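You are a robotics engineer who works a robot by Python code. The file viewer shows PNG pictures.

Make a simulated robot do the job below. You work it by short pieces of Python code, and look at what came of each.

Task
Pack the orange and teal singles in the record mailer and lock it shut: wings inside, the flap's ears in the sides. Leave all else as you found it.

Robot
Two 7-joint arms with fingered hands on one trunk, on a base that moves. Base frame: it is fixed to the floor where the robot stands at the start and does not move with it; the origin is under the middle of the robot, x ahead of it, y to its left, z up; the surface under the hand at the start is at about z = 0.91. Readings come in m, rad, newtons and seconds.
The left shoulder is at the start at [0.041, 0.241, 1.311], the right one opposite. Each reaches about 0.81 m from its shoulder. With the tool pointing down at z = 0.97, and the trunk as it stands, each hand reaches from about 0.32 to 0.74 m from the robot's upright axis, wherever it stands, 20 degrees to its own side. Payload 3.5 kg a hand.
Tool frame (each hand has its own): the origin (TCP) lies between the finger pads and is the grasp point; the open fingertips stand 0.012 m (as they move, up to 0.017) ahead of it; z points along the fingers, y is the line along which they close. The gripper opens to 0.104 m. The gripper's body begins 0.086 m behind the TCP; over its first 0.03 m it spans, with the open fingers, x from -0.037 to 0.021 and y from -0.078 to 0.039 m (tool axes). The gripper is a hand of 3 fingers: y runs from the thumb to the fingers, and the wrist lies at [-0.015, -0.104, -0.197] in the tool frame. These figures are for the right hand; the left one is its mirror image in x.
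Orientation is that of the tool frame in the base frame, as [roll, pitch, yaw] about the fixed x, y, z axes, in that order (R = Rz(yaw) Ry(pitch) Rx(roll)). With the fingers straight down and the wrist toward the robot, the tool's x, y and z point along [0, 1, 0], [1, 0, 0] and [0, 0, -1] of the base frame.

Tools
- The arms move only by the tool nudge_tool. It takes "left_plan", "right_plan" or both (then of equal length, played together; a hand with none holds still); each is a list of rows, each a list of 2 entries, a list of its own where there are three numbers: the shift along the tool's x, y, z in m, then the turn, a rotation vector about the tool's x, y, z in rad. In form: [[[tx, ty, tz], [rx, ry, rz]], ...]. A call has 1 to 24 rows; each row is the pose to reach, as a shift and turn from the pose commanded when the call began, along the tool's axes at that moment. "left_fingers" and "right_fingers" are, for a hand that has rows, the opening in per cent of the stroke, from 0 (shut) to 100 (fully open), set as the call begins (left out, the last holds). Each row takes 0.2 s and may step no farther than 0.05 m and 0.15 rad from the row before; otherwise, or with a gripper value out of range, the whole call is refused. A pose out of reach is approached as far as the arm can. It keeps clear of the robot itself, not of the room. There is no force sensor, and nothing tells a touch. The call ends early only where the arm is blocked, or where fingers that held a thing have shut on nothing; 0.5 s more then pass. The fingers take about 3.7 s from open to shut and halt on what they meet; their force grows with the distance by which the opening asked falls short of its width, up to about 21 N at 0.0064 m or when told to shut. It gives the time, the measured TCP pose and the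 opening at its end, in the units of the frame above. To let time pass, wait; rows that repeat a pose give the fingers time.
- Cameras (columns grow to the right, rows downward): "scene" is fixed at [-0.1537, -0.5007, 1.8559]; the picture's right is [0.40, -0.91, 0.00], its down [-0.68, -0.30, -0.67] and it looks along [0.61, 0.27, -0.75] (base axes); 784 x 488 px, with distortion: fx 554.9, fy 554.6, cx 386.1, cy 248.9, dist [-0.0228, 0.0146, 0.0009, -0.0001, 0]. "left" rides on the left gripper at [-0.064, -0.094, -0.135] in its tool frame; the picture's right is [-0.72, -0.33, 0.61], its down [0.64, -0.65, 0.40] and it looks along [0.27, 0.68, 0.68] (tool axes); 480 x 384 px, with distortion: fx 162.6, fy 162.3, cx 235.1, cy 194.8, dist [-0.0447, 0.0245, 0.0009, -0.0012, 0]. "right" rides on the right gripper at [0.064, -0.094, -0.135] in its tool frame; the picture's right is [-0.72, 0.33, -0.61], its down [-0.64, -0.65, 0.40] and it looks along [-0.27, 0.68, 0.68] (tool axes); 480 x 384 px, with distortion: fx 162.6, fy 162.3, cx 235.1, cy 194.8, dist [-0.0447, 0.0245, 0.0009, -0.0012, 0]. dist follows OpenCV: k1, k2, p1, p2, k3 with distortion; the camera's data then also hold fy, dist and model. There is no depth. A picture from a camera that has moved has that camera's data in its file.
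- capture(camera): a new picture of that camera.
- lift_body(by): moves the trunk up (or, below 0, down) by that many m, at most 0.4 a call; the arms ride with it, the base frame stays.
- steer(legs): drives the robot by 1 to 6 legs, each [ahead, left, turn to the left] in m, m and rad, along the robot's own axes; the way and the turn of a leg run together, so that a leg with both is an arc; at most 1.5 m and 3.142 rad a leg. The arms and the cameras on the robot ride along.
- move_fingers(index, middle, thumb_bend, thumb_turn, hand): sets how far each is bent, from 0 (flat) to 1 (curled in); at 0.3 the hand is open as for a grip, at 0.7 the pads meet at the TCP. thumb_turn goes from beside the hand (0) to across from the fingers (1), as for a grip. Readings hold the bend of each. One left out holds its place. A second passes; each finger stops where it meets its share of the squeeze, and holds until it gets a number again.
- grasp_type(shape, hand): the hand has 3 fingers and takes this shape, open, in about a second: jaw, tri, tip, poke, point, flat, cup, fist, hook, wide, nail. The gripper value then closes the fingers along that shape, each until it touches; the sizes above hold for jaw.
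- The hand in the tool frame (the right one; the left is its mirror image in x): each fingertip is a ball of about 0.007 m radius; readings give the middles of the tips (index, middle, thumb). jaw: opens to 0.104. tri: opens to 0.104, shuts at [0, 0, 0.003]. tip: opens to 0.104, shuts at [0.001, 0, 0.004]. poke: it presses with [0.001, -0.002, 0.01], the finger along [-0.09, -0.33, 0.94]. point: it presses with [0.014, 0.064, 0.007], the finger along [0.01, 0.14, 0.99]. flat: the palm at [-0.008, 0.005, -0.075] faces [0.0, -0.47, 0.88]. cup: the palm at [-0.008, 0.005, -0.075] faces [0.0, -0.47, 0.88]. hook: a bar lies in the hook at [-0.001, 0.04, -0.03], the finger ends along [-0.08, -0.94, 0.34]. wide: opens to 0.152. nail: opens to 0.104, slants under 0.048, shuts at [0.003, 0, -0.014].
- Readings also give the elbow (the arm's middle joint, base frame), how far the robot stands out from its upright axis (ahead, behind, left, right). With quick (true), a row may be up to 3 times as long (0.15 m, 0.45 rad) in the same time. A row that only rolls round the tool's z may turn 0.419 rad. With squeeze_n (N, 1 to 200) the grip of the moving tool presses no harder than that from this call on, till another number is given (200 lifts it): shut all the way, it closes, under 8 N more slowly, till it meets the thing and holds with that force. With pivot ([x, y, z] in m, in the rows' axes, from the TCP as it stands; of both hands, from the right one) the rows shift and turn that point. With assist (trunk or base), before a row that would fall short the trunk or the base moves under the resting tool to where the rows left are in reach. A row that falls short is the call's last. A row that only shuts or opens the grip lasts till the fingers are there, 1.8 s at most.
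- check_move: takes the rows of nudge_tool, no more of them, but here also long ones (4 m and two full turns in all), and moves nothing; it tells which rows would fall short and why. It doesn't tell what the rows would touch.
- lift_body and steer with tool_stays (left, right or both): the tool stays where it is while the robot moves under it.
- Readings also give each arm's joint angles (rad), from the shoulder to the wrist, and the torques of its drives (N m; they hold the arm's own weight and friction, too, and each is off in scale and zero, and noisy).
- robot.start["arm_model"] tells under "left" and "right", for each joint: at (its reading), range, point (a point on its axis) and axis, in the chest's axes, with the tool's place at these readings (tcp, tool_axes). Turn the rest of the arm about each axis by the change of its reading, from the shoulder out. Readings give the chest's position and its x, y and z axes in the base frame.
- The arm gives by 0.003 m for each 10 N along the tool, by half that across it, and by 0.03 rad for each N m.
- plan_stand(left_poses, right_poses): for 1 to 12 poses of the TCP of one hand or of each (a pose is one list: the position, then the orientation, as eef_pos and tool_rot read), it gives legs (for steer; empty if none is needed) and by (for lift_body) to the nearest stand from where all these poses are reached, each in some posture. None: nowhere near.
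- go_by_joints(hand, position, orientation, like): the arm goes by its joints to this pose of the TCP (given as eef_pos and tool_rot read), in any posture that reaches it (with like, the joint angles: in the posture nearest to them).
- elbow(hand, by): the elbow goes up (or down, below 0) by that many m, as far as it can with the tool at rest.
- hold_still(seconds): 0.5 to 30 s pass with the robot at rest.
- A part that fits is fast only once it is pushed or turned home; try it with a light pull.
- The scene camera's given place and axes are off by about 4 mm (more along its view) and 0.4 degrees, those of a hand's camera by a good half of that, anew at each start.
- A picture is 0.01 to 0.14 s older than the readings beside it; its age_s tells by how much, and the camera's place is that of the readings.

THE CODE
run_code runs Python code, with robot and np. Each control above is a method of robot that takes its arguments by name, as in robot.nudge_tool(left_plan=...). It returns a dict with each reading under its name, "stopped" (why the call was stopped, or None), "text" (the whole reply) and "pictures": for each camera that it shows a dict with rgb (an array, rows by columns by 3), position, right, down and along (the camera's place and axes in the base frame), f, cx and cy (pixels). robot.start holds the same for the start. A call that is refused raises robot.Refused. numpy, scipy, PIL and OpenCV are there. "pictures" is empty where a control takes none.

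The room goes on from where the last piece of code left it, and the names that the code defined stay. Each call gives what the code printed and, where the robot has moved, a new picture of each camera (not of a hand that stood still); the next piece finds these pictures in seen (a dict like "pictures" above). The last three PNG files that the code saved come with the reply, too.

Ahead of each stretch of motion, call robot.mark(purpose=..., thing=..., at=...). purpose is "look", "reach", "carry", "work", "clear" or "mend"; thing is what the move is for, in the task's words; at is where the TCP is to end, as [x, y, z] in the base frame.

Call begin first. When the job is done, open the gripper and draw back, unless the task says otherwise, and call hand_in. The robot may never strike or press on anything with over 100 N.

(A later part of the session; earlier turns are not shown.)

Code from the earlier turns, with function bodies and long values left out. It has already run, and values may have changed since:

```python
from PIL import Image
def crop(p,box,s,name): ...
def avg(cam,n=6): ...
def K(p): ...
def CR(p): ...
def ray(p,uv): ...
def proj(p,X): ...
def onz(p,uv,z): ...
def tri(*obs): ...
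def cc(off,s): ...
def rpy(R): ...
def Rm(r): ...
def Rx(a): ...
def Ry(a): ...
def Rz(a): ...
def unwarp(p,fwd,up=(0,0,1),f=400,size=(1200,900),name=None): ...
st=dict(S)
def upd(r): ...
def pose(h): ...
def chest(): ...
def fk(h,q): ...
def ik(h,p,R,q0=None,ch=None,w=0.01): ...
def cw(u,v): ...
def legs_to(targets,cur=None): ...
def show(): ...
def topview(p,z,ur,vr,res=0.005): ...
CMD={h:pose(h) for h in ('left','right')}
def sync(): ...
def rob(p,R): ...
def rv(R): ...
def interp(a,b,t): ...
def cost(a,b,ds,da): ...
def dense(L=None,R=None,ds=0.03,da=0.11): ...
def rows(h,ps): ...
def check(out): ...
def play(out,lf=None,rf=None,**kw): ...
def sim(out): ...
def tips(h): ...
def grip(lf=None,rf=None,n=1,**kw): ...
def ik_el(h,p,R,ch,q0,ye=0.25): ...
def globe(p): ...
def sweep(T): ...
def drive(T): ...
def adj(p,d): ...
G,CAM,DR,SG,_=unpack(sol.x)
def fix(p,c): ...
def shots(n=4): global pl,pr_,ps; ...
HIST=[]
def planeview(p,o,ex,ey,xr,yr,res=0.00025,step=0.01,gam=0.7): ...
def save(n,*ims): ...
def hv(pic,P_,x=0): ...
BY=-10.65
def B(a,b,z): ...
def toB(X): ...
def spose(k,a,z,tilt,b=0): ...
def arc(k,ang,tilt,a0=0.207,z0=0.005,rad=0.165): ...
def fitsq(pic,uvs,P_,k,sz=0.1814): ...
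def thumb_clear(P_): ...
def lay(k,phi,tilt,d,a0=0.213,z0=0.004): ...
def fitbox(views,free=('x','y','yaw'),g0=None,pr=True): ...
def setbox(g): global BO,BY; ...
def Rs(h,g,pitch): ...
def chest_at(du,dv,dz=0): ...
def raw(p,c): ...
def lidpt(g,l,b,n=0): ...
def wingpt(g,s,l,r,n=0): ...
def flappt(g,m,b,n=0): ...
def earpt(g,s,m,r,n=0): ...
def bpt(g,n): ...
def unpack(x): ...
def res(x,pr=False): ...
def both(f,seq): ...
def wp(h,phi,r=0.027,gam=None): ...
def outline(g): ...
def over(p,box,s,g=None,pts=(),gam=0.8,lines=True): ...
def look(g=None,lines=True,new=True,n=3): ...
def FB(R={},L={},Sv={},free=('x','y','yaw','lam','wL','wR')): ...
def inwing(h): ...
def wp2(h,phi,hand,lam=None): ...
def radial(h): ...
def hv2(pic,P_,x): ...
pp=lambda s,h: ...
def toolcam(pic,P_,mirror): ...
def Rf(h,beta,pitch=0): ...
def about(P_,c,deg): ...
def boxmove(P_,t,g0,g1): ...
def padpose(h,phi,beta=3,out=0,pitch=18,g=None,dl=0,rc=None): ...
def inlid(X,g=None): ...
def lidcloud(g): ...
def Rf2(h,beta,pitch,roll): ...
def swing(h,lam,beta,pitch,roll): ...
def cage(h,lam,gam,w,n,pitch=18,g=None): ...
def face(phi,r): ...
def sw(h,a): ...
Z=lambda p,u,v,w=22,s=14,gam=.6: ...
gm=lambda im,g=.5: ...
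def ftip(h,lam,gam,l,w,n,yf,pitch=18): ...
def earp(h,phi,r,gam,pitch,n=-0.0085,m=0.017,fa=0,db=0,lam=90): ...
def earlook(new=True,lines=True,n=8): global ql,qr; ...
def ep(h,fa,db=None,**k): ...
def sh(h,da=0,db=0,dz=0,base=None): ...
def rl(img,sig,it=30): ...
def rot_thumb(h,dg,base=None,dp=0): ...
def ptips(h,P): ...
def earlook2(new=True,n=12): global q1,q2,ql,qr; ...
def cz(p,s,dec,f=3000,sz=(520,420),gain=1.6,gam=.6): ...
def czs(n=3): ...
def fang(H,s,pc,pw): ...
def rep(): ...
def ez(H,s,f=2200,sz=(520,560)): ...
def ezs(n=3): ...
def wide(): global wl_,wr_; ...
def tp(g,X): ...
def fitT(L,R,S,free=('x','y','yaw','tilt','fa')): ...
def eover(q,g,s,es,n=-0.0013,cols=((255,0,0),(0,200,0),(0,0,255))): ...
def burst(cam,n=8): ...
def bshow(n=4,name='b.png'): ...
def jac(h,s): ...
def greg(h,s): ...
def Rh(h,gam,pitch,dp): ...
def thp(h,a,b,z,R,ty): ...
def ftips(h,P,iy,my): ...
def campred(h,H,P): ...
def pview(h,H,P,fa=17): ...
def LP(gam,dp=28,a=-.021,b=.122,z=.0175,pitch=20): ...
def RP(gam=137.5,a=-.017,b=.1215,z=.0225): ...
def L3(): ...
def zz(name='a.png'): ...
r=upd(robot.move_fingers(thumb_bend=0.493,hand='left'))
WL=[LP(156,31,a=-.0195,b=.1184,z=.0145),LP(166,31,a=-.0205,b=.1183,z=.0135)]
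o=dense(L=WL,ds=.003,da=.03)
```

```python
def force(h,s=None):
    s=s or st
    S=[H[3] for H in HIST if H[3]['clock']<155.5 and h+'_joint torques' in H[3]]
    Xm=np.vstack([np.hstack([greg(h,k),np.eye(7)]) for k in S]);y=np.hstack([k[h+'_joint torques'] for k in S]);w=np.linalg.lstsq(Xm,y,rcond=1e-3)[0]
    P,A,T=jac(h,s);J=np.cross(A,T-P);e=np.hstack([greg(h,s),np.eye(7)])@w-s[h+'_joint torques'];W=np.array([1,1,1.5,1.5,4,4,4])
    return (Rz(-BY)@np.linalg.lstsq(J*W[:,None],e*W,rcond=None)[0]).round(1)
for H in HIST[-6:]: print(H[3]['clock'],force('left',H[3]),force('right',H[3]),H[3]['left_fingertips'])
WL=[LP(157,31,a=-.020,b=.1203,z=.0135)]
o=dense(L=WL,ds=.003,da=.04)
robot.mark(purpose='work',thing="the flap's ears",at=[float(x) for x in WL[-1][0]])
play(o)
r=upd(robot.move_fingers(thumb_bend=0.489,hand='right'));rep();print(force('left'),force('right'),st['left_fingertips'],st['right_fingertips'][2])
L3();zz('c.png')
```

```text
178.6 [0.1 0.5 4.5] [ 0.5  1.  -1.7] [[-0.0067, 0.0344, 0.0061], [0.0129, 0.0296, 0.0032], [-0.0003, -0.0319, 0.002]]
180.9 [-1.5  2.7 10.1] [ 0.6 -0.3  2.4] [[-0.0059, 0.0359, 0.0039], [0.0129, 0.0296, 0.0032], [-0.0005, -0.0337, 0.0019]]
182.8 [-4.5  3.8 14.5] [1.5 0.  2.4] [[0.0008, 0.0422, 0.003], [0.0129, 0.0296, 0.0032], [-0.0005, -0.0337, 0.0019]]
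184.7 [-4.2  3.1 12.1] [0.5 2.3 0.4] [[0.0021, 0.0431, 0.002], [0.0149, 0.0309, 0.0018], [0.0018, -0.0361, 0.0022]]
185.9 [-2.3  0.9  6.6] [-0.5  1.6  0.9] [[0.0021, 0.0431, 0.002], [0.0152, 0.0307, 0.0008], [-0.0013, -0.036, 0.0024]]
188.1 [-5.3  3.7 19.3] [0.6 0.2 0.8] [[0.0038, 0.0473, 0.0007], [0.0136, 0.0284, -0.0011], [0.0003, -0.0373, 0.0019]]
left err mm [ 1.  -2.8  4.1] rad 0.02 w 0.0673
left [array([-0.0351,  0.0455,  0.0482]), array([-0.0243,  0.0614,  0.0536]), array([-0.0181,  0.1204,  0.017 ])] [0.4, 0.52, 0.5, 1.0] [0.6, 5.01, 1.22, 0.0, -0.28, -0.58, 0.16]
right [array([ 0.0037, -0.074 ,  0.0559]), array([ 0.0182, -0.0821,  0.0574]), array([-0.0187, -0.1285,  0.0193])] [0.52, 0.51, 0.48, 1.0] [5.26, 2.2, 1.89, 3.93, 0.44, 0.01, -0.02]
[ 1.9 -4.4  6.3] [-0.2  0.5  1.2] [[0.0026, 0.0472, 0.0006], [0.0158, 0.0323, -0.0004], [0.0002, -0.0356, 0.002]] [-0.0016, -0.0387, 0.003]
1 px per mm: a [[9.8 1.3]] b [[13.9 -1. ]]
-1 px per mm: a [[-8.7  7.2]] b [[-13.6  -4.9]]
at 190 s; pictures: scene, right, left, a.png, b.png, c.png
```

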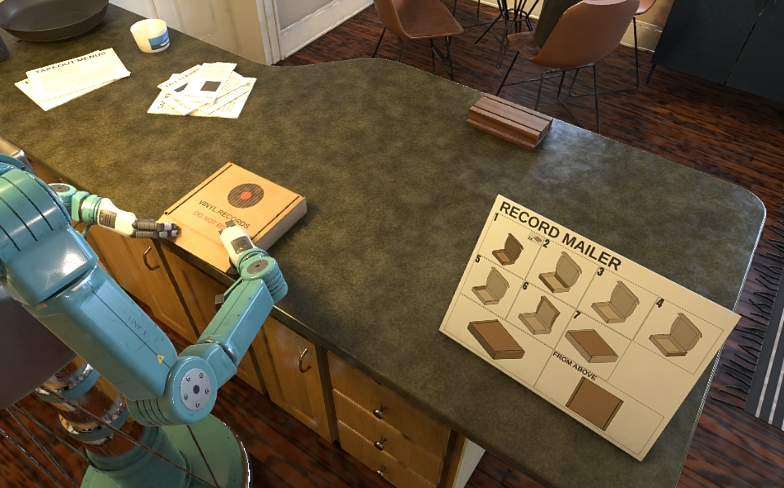

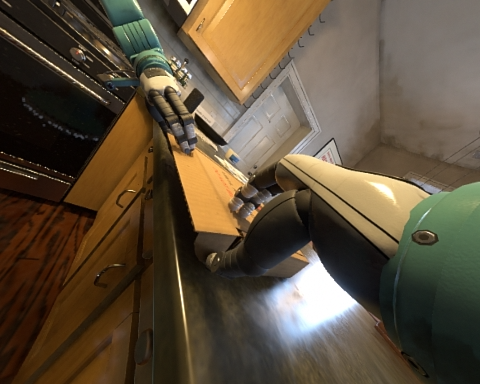

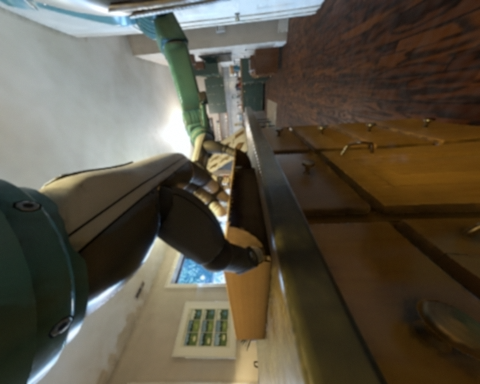

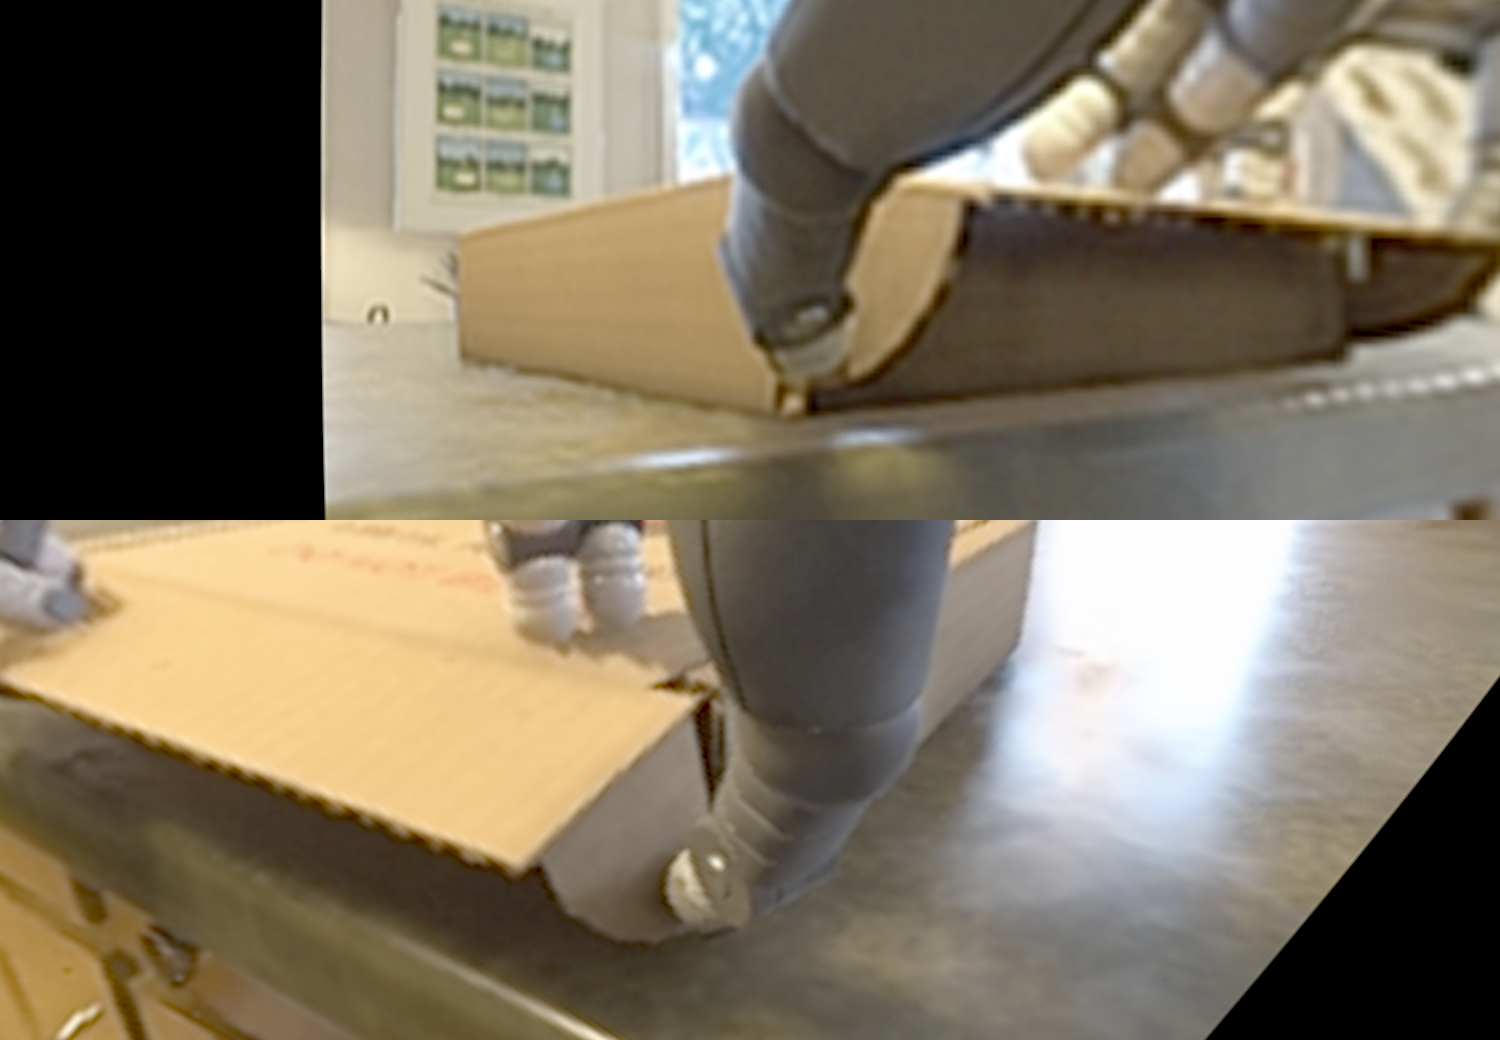

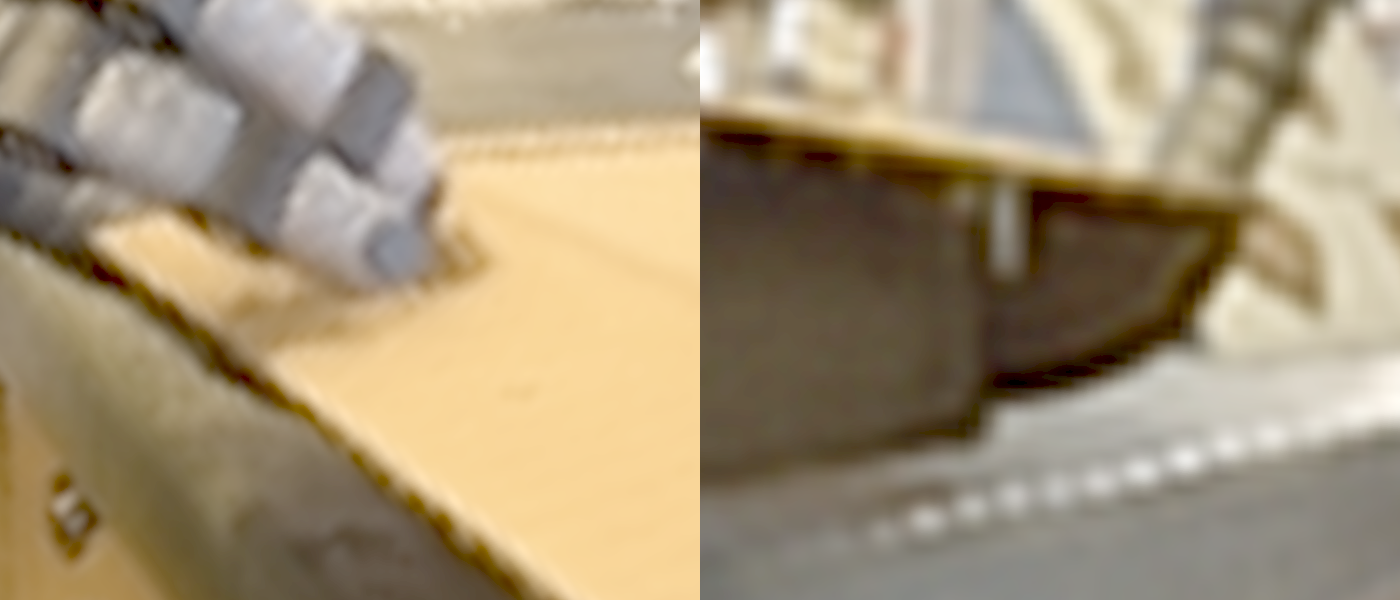

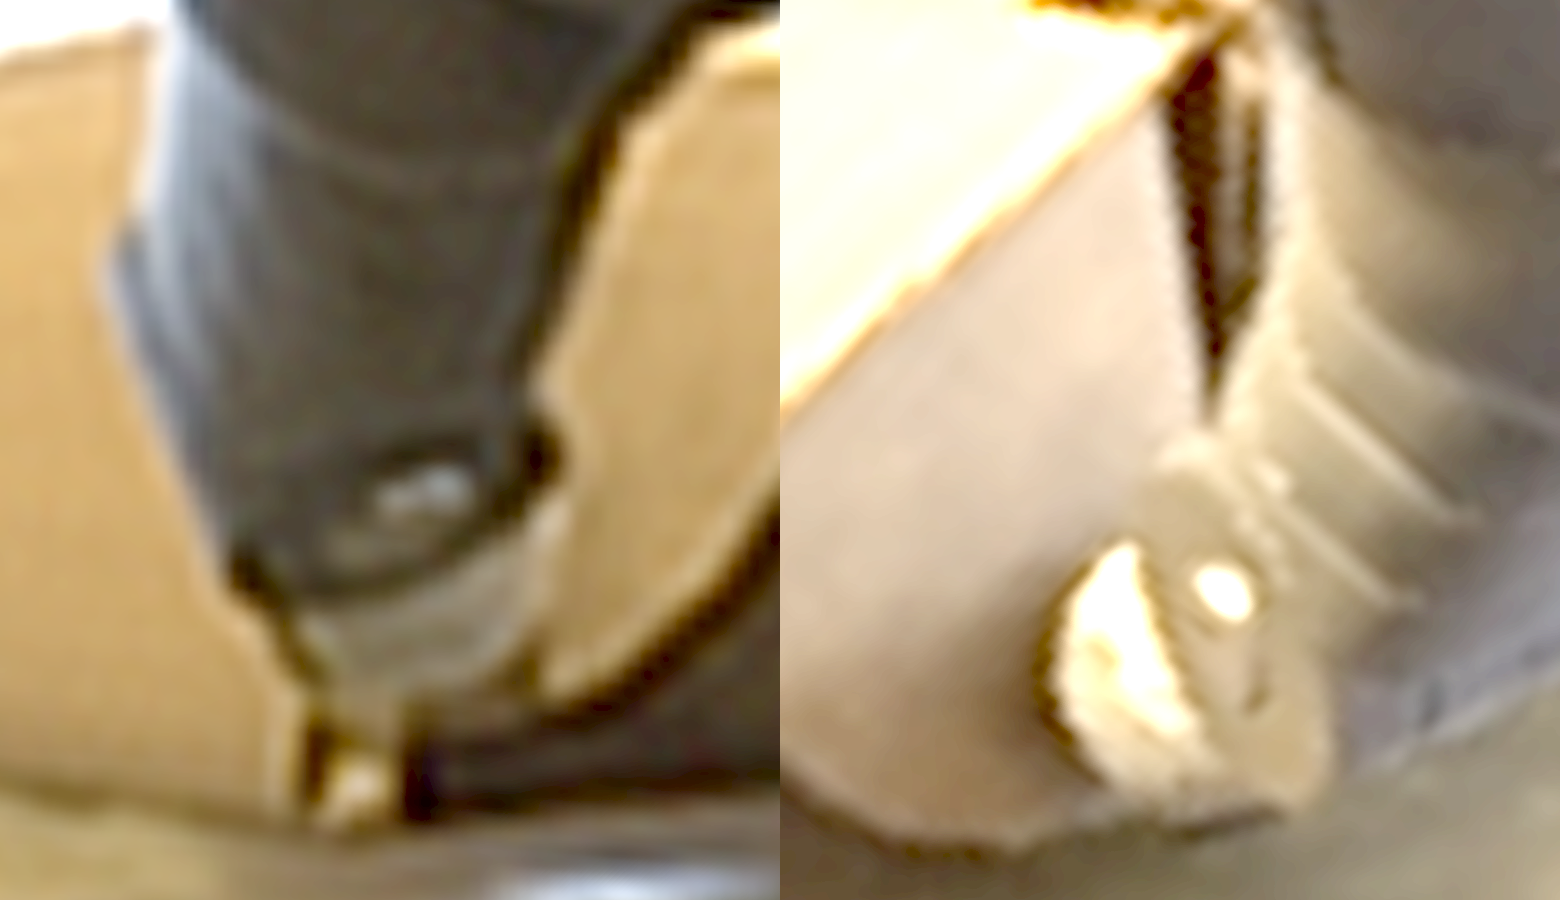

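```python
WL=[LP(158,31,a=-.021,b=.1208,z=.0145),LP(160,31,a=-.021,b=.1208,z=.0105)]
o=dense(L=WL,ds=.002,da=.02)
robot.mark(purpose='work',thing="the flap's ears",at=[float(x) for x in WL[-1][0]])
play(o)
def rep2(): rep();print(force('left'),force('right'),st['left_fingertips'],st['right_fingertips'][2])
rep2();L3();zz('c.png')
```

```text
left err mm [-0.5 -0.2  7.7] rad 0.033 w 0.0695
left [array([-0.0345,  0.0461,  0.0468]), array([-0.0264,  0.0626,  0.0533]), array([-0.0213,  0.1237,  0.0168])] [0.39, 0.52, 0.5, 1.0] [-0.81, 3.63, -0.42, -1.32, -0.53, -0.68, 0.1]
right [array([ 0.0031, -0.0734,  0.0563]), array([ 0.0164, -0.0797,  0.0561]), array([-0.0183, -0.1277,  0.0192])] [0.52, 0.52, 0.48, 1.0] [4.41, 2.03, 1.83, 4.06, 0.47, 0.0, -0.02]
[-0.3  0.6 12.8] [0.1 0.3 1.3] [[0.004, 0.0476, 0.0019], [0.0163, 0.0328, -0.0014], [-0.0001, -0.0365, 0.002]] [-0.0023, -0.0383, 0.0038]
1 px per mm: a [[9.2 1.5]] b [[13.9 -1. ]]
-1 px per mm: a [[-8.7  7.2]] b [[-13.5  -4.9]]
at 191 s; pictures: scene, a.png, b.png, c.png
```

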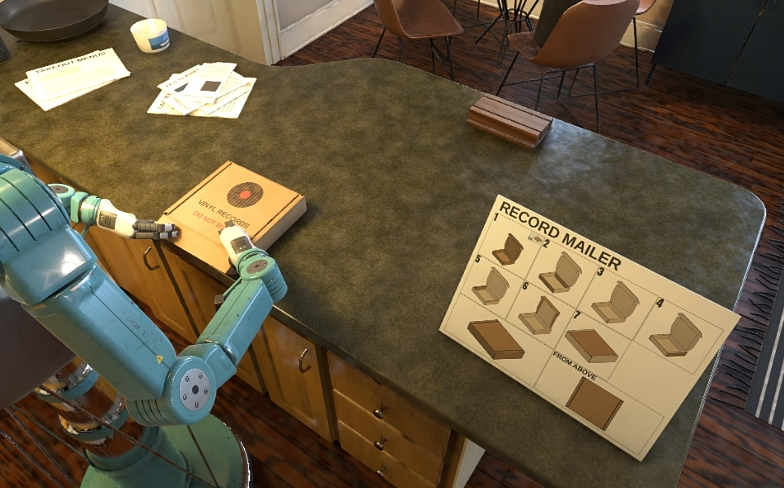

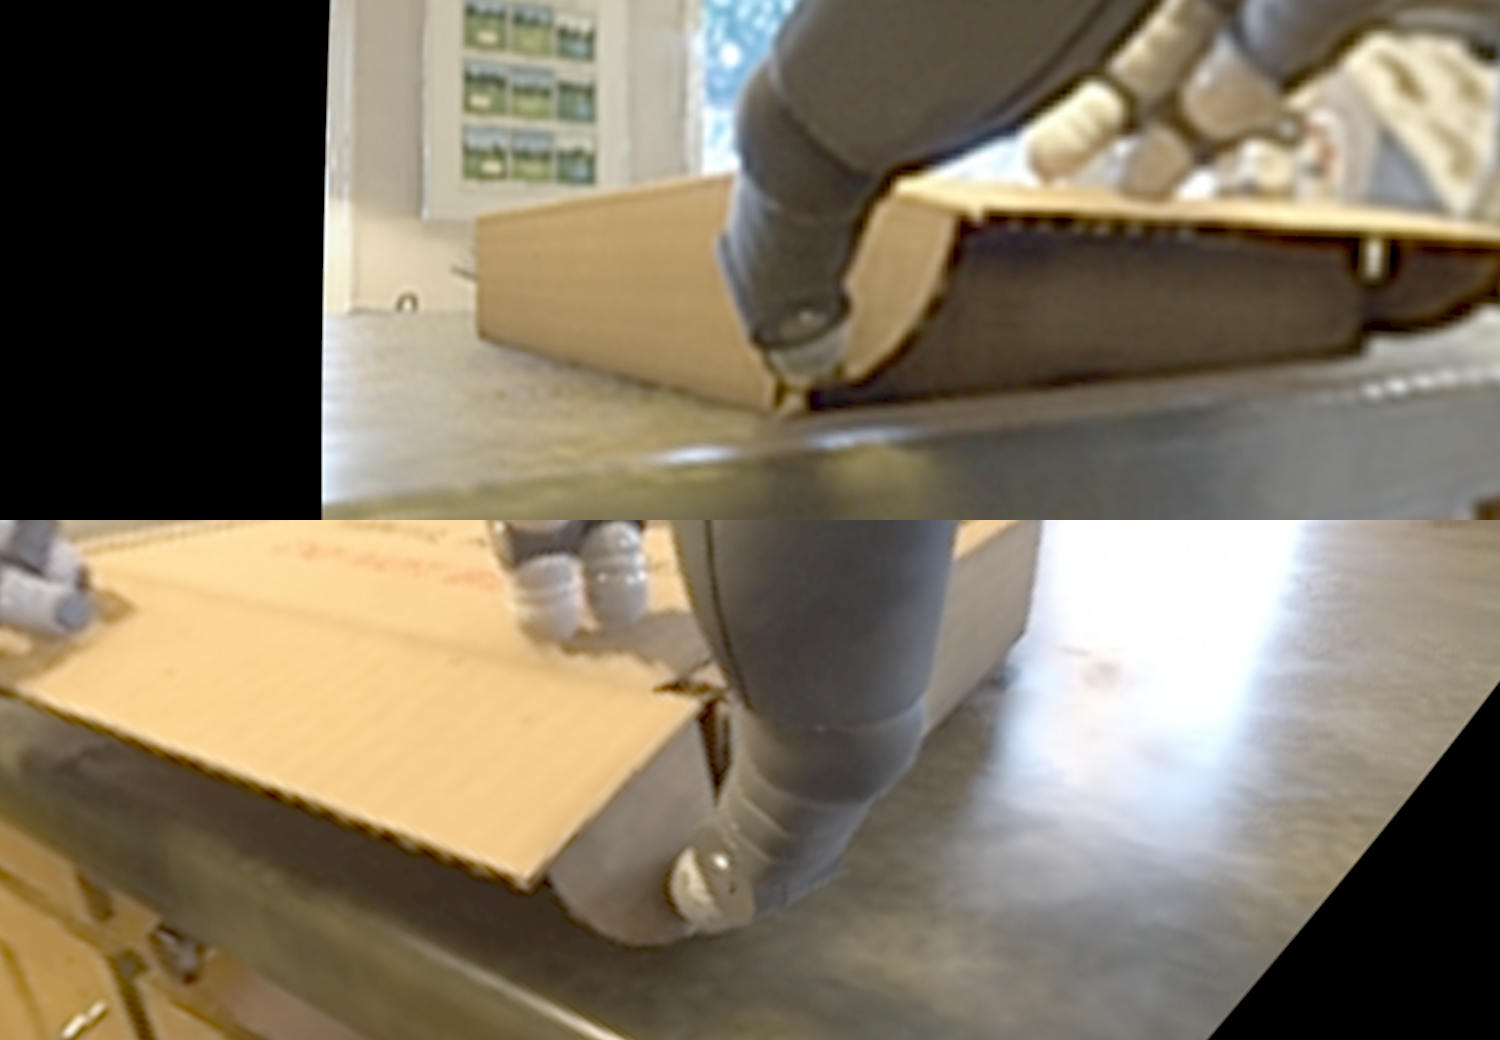

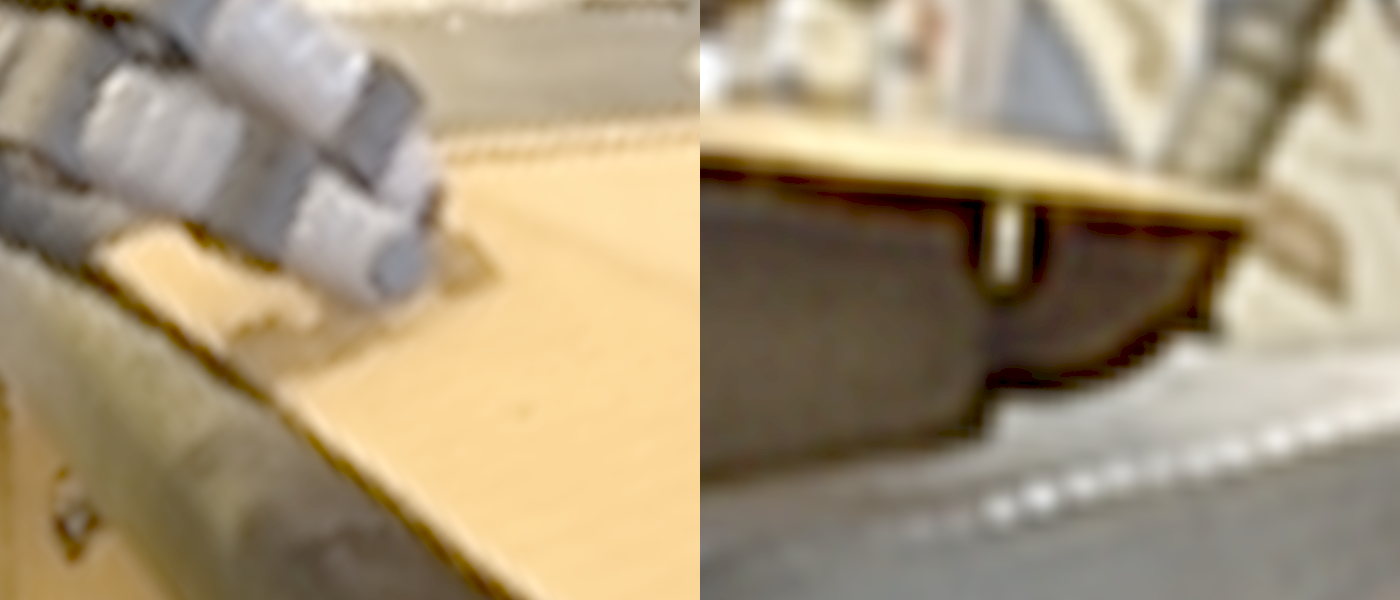

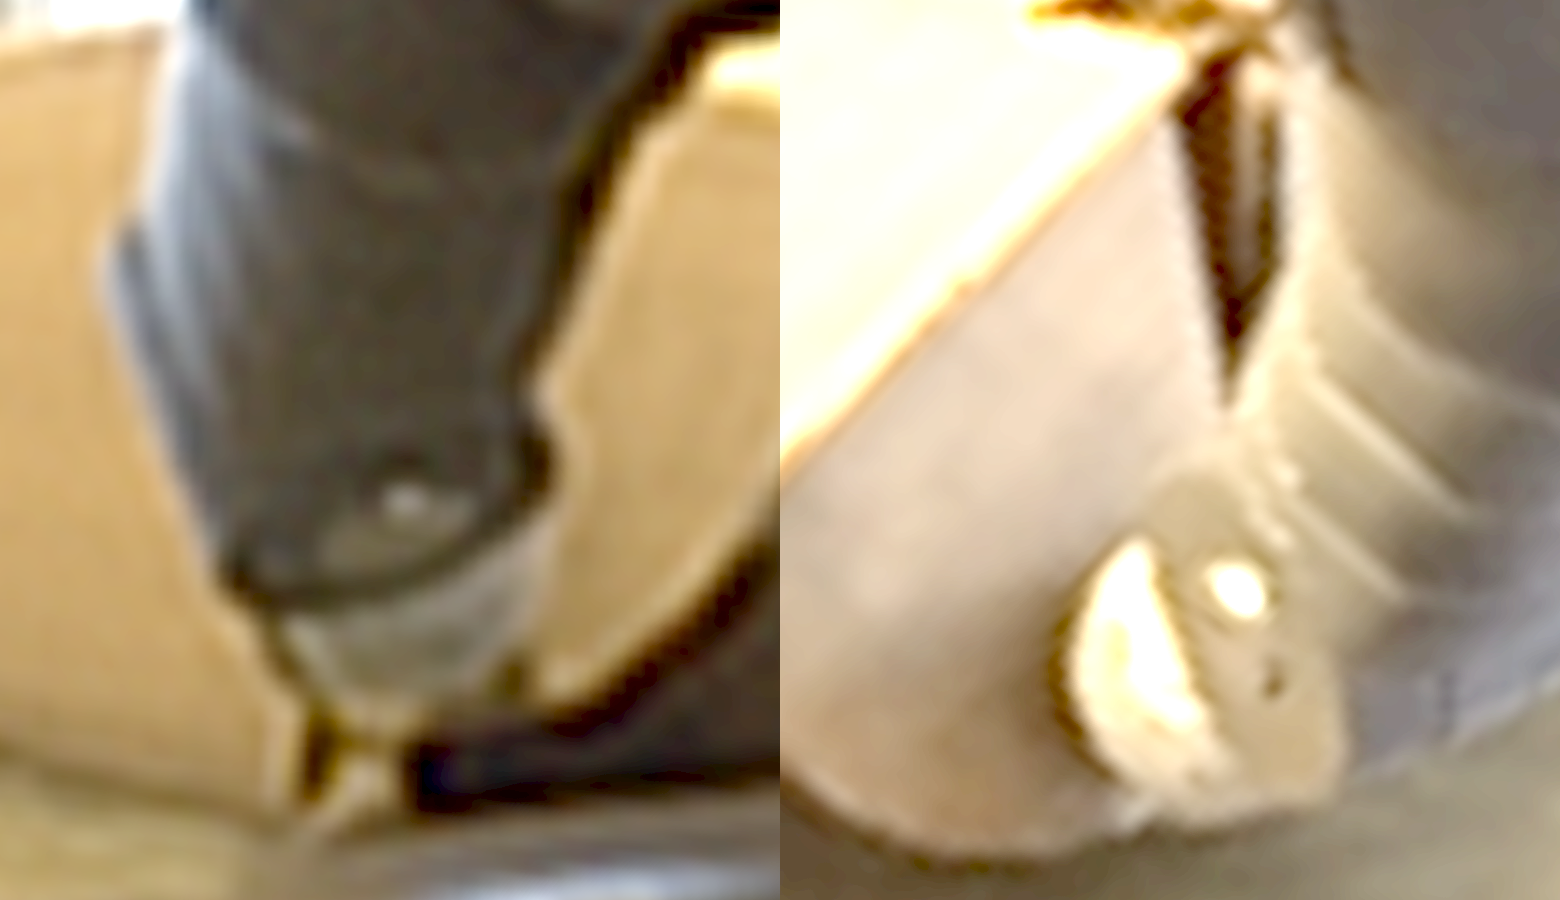

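```python
from scipy.ndimage import map_coordinates
def samp(p,X):
    u=proj(p,np.array(X));im=(p['rgb']/255.)**2.2
    return np.stack([map_coordinates(im[...,c],[u[:,1],u[:,0]],order=3) for c in range(3)],-1)
def edge(p,X0,X1,n=61):
    t=np.linspace(0,1,n);v=samp(p,[X0+(X1-X0)*k for k in t])[:,0]**(1/2.2);d=np.gradient(v);i=int(np.argmin(d[3:-3]))+3
    return t[i]
Hs=[H for H in HIST if H[3]['clock']>180]
I=[]
for H in Hs:
    p=H[0];gg=dict(G,fa=13,eL=90,eR=90)
    # anchor: lateral place of wall corner and height of wall bottom
    ta=np.mean([edge(p,B(.008,.1208,z),B(-.005,.1208,z)) for z in (.003,.0045)]);ac=.008-.013*ta
    e=samp(p,[earpt(gg,1,m,r)+Rz(BY)@[ac,0,0] for m,r in ((.036,.006),(.038,.008),(.035,.011),(.034,.014))]).mean(0);w=samp(p,[B(a,.1208,z) for a in (.03,.04,.05) for z in (.02,.03)]).mean(0)
    rad=[]
    for th in (80,70,55,45,35,25):
        c=lambda R:earpt(gg,1,.007+R*np.sin(np.radians(th)),R*np.cos(np.radians(th)))+Rz(BY)@[ac,0,0]
        rad.append(30+18*edge(p,c(.030),c(.048)))
    print(H[3]['clock'],'ac',round(ac*1000,1),'ratio',(e/w).round(2),'rad',np.round(rad,1))
    q=unwarp(dict(p,rgb=rl(p['rgb'],0.9,30)),B(-0.008+ac,.1208,.010)-p['position'],f=3600,size=(390,400));I.append((255*np.clip(q['rgb']/255*1.7,0,1)**.55).astype(np.uint8))
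I.append(I[-1]*0)
Image.fromarray(np.vstack([np.hstack(I[:4]),np.hstack(I[4:8])])).save('a.png')
```

```text
180.9 ac -2.8 ratio [0.89 0.95 1.26] rad [35.1 34.5 34.5 35.4 35.7 36.6]
182.8 ac -4.1 ratio [0.92 0.97 1.1 ] rad [35.1 34.8 35.4 36.3 36.6 37.2]
184.7 ac -2.5 ratio [1.13 1.2  1.41] rad [34.5 33.9 34.5 35.1 36.  37.2]
185.9 ac 0.4 ratio [0.73 0.76 0.8 ] rad [35.4 35.4 35.7 36.  36.9 36.9]
188.1 ac -2.4 ratio [0.59 0.61 0.61] rad [36.  36.  36.6 37.8 38.4 38.4]
190.2 ac -2.4 ratio [0.86 0.9  1.08] rad [35.1 35.1 35.4 36.3 37.2 37.8]
191.4 ac -2.4 ratio [0.99 1.04 1.22] rad [36.  35.7 36.6 36.9 37.5 38.4]
at 191 s; pictures: a.png
```

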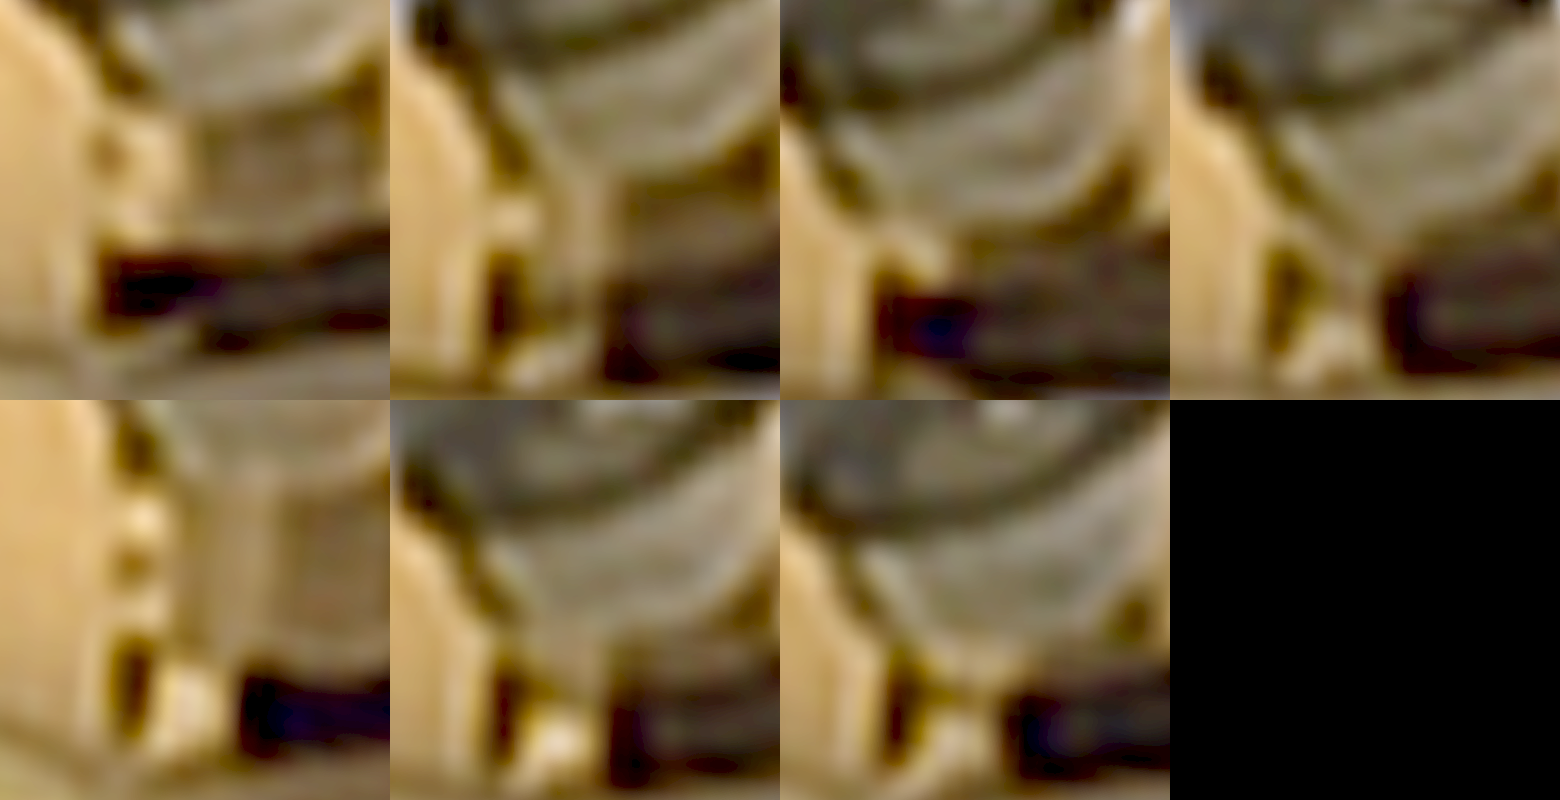

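```python
WR=[RP(b=.1185)]
o=dense(R=WR,ds=.0009)
robot.mark(purpose='work',thing="the flap's right ear",at=[float(x) for x in WR[-1][0]])
play(o)
rep2();L3();zz('c.png')
```

```text
right err mm [-0.4 -0.2  1.7] rad 0.007 w 0.056
left [array([-0.0357,  0.045 ,  0.0475]), array([-0.0268,  0.0624,  0.0525]), array([-0.0212,  0.1233,  0.0159])] [0.38, 0.52, 0.5, 1.0] [-0.1, 3.9, -0.41, -0.67, -0.54, -0.62, 0.17]
right [array([ 0.0033, -0.0707,  0.0567]), array([ 0.0166, -0.0769,  0.0565]), array([-0.0191, -0.1269,  0.0192])] [0.52, 0.52, 0.47, 1.0] [4.41, 1.32, 0.67, 4.68, 0.55, -0.17, 0.08]
[-0.   0.3 11.3] [ 0.1 -2.2  1.8] [[0.0042, 0.049, 0.0001], [0.016, 0.0328, -0.002], [-0.0001, -0.0365, 0.002]] [-0.0024, -0.0404, 0.003]
1 px per mm: a [[9.1 1.6]] b [[13.9 -1.1]]
-1 px per mm: a [[-8.5  7.4]] b [[-13.9  -4.8]]
at 193 s; pictures: scene, a.png, b.png, c.png
```

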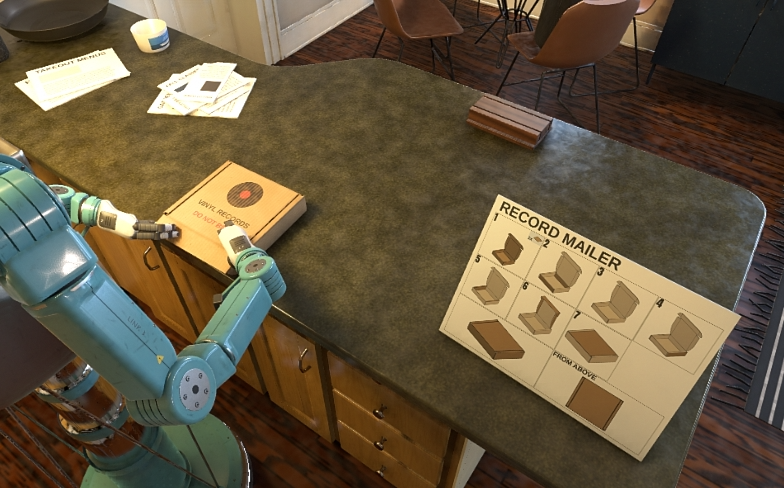

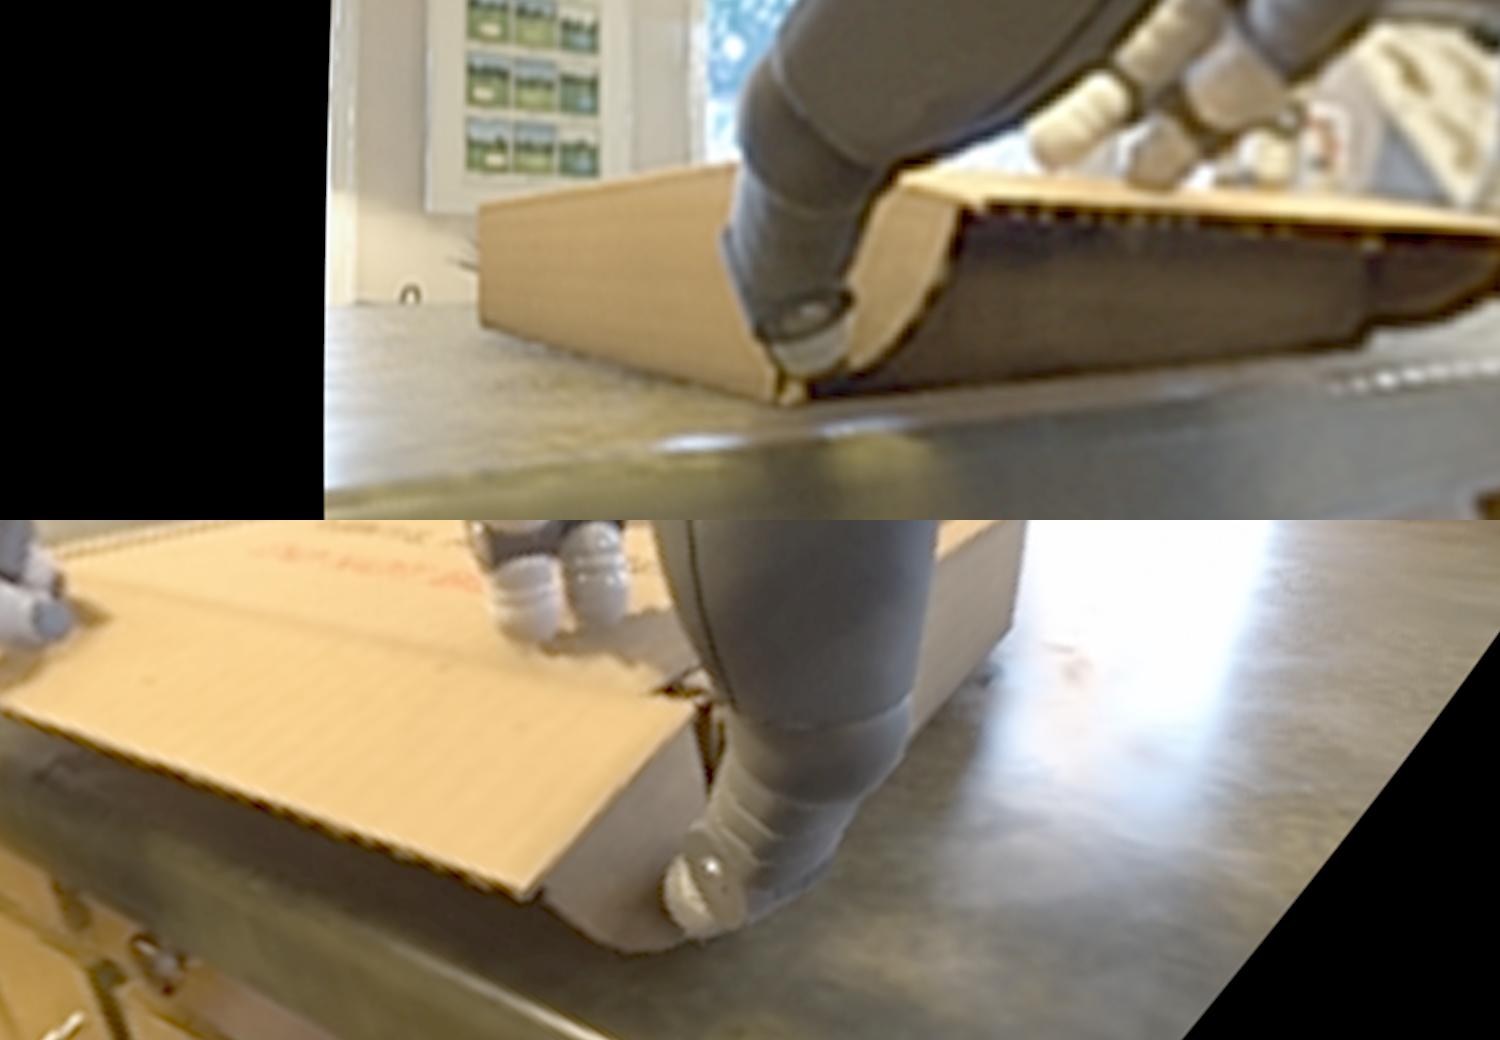

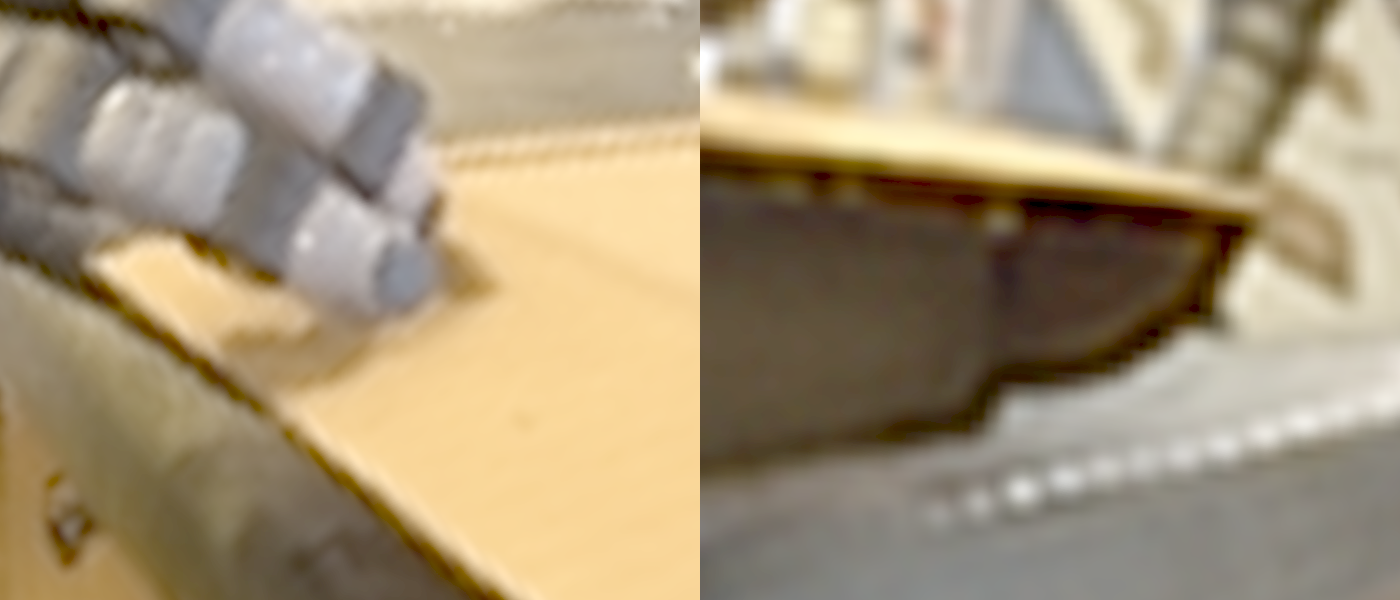

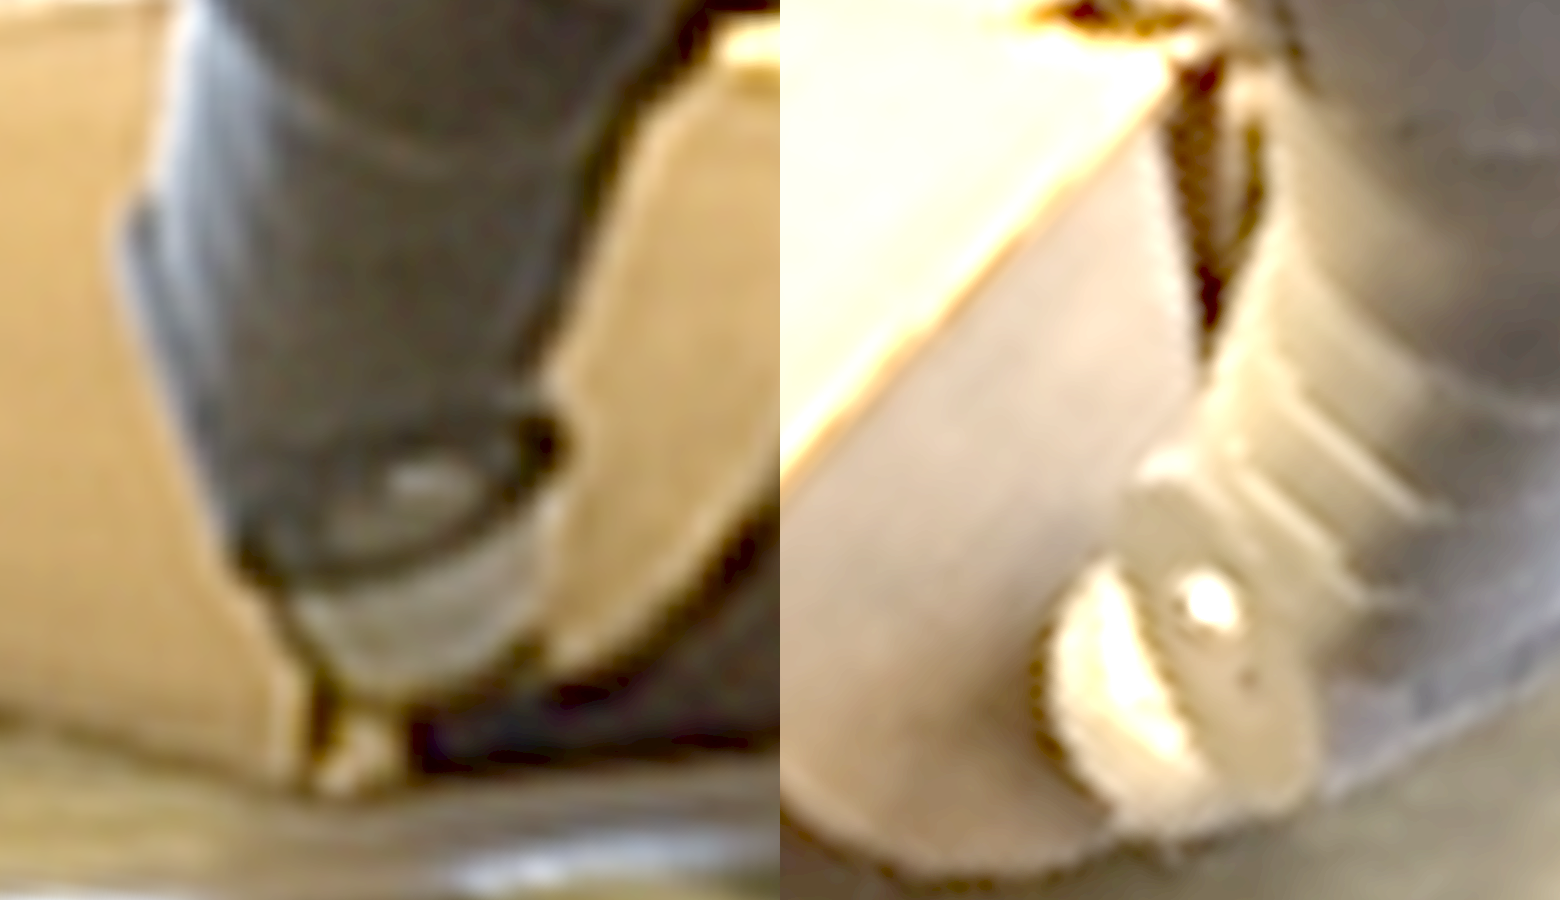

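```python
WR=[RP(b=.1165)]
o=dense(R=WR,ds=.0006)
robot.mark(purpose='work',thing="the flap's right ear",at=[float(x) for x in WR[-1][0]])
play(o,squeeze_n=8)
rep2();L3();zz('c.png')
```

```text
right err mm [-0.8  1.7  1.6] rad 0.004 w 0.0559
left [array([-0.0357,  0.0425,  0.047 ]), array([-0.0254,  0.0627,  0.0532]), array([-0.0208,  0.1233,  0.0157])] [0.38, 0.52, 0.5, 1.0] [-0.07, 3.6, -0.59, -0.83, -0.51, -0.61, 0.23]
right [array([ 0.0026, -0.0668,  0.0566]), array([ 0.0159, -0.0731,  0.0564]), array([-0.0196, -0.1235,  0.0203])] [0.52, 0.52, 0.48, 1.0] [4.83, 1.24, 0.99, 4.17, 0.56, -0.22, 0.06]
[-0.5  1.2 12.2] [ 0.2 -1.6  1.7] [[0.0035, 0.0513, 0.0008], [0.0174, 0.0326, -0.0019], [-0.0001, -0.0365, 0.002]] [-0.0027, -0.04, 0.0018]
1 px per mm: a [[9.1 1.6]] b [[13.9 -1.1]]
-1 px per mm: a [[-8.3  7.6]] b [[-14.1  -4.7]]
at 194 s; pictures: scene, a.png, b.png, c.png
```

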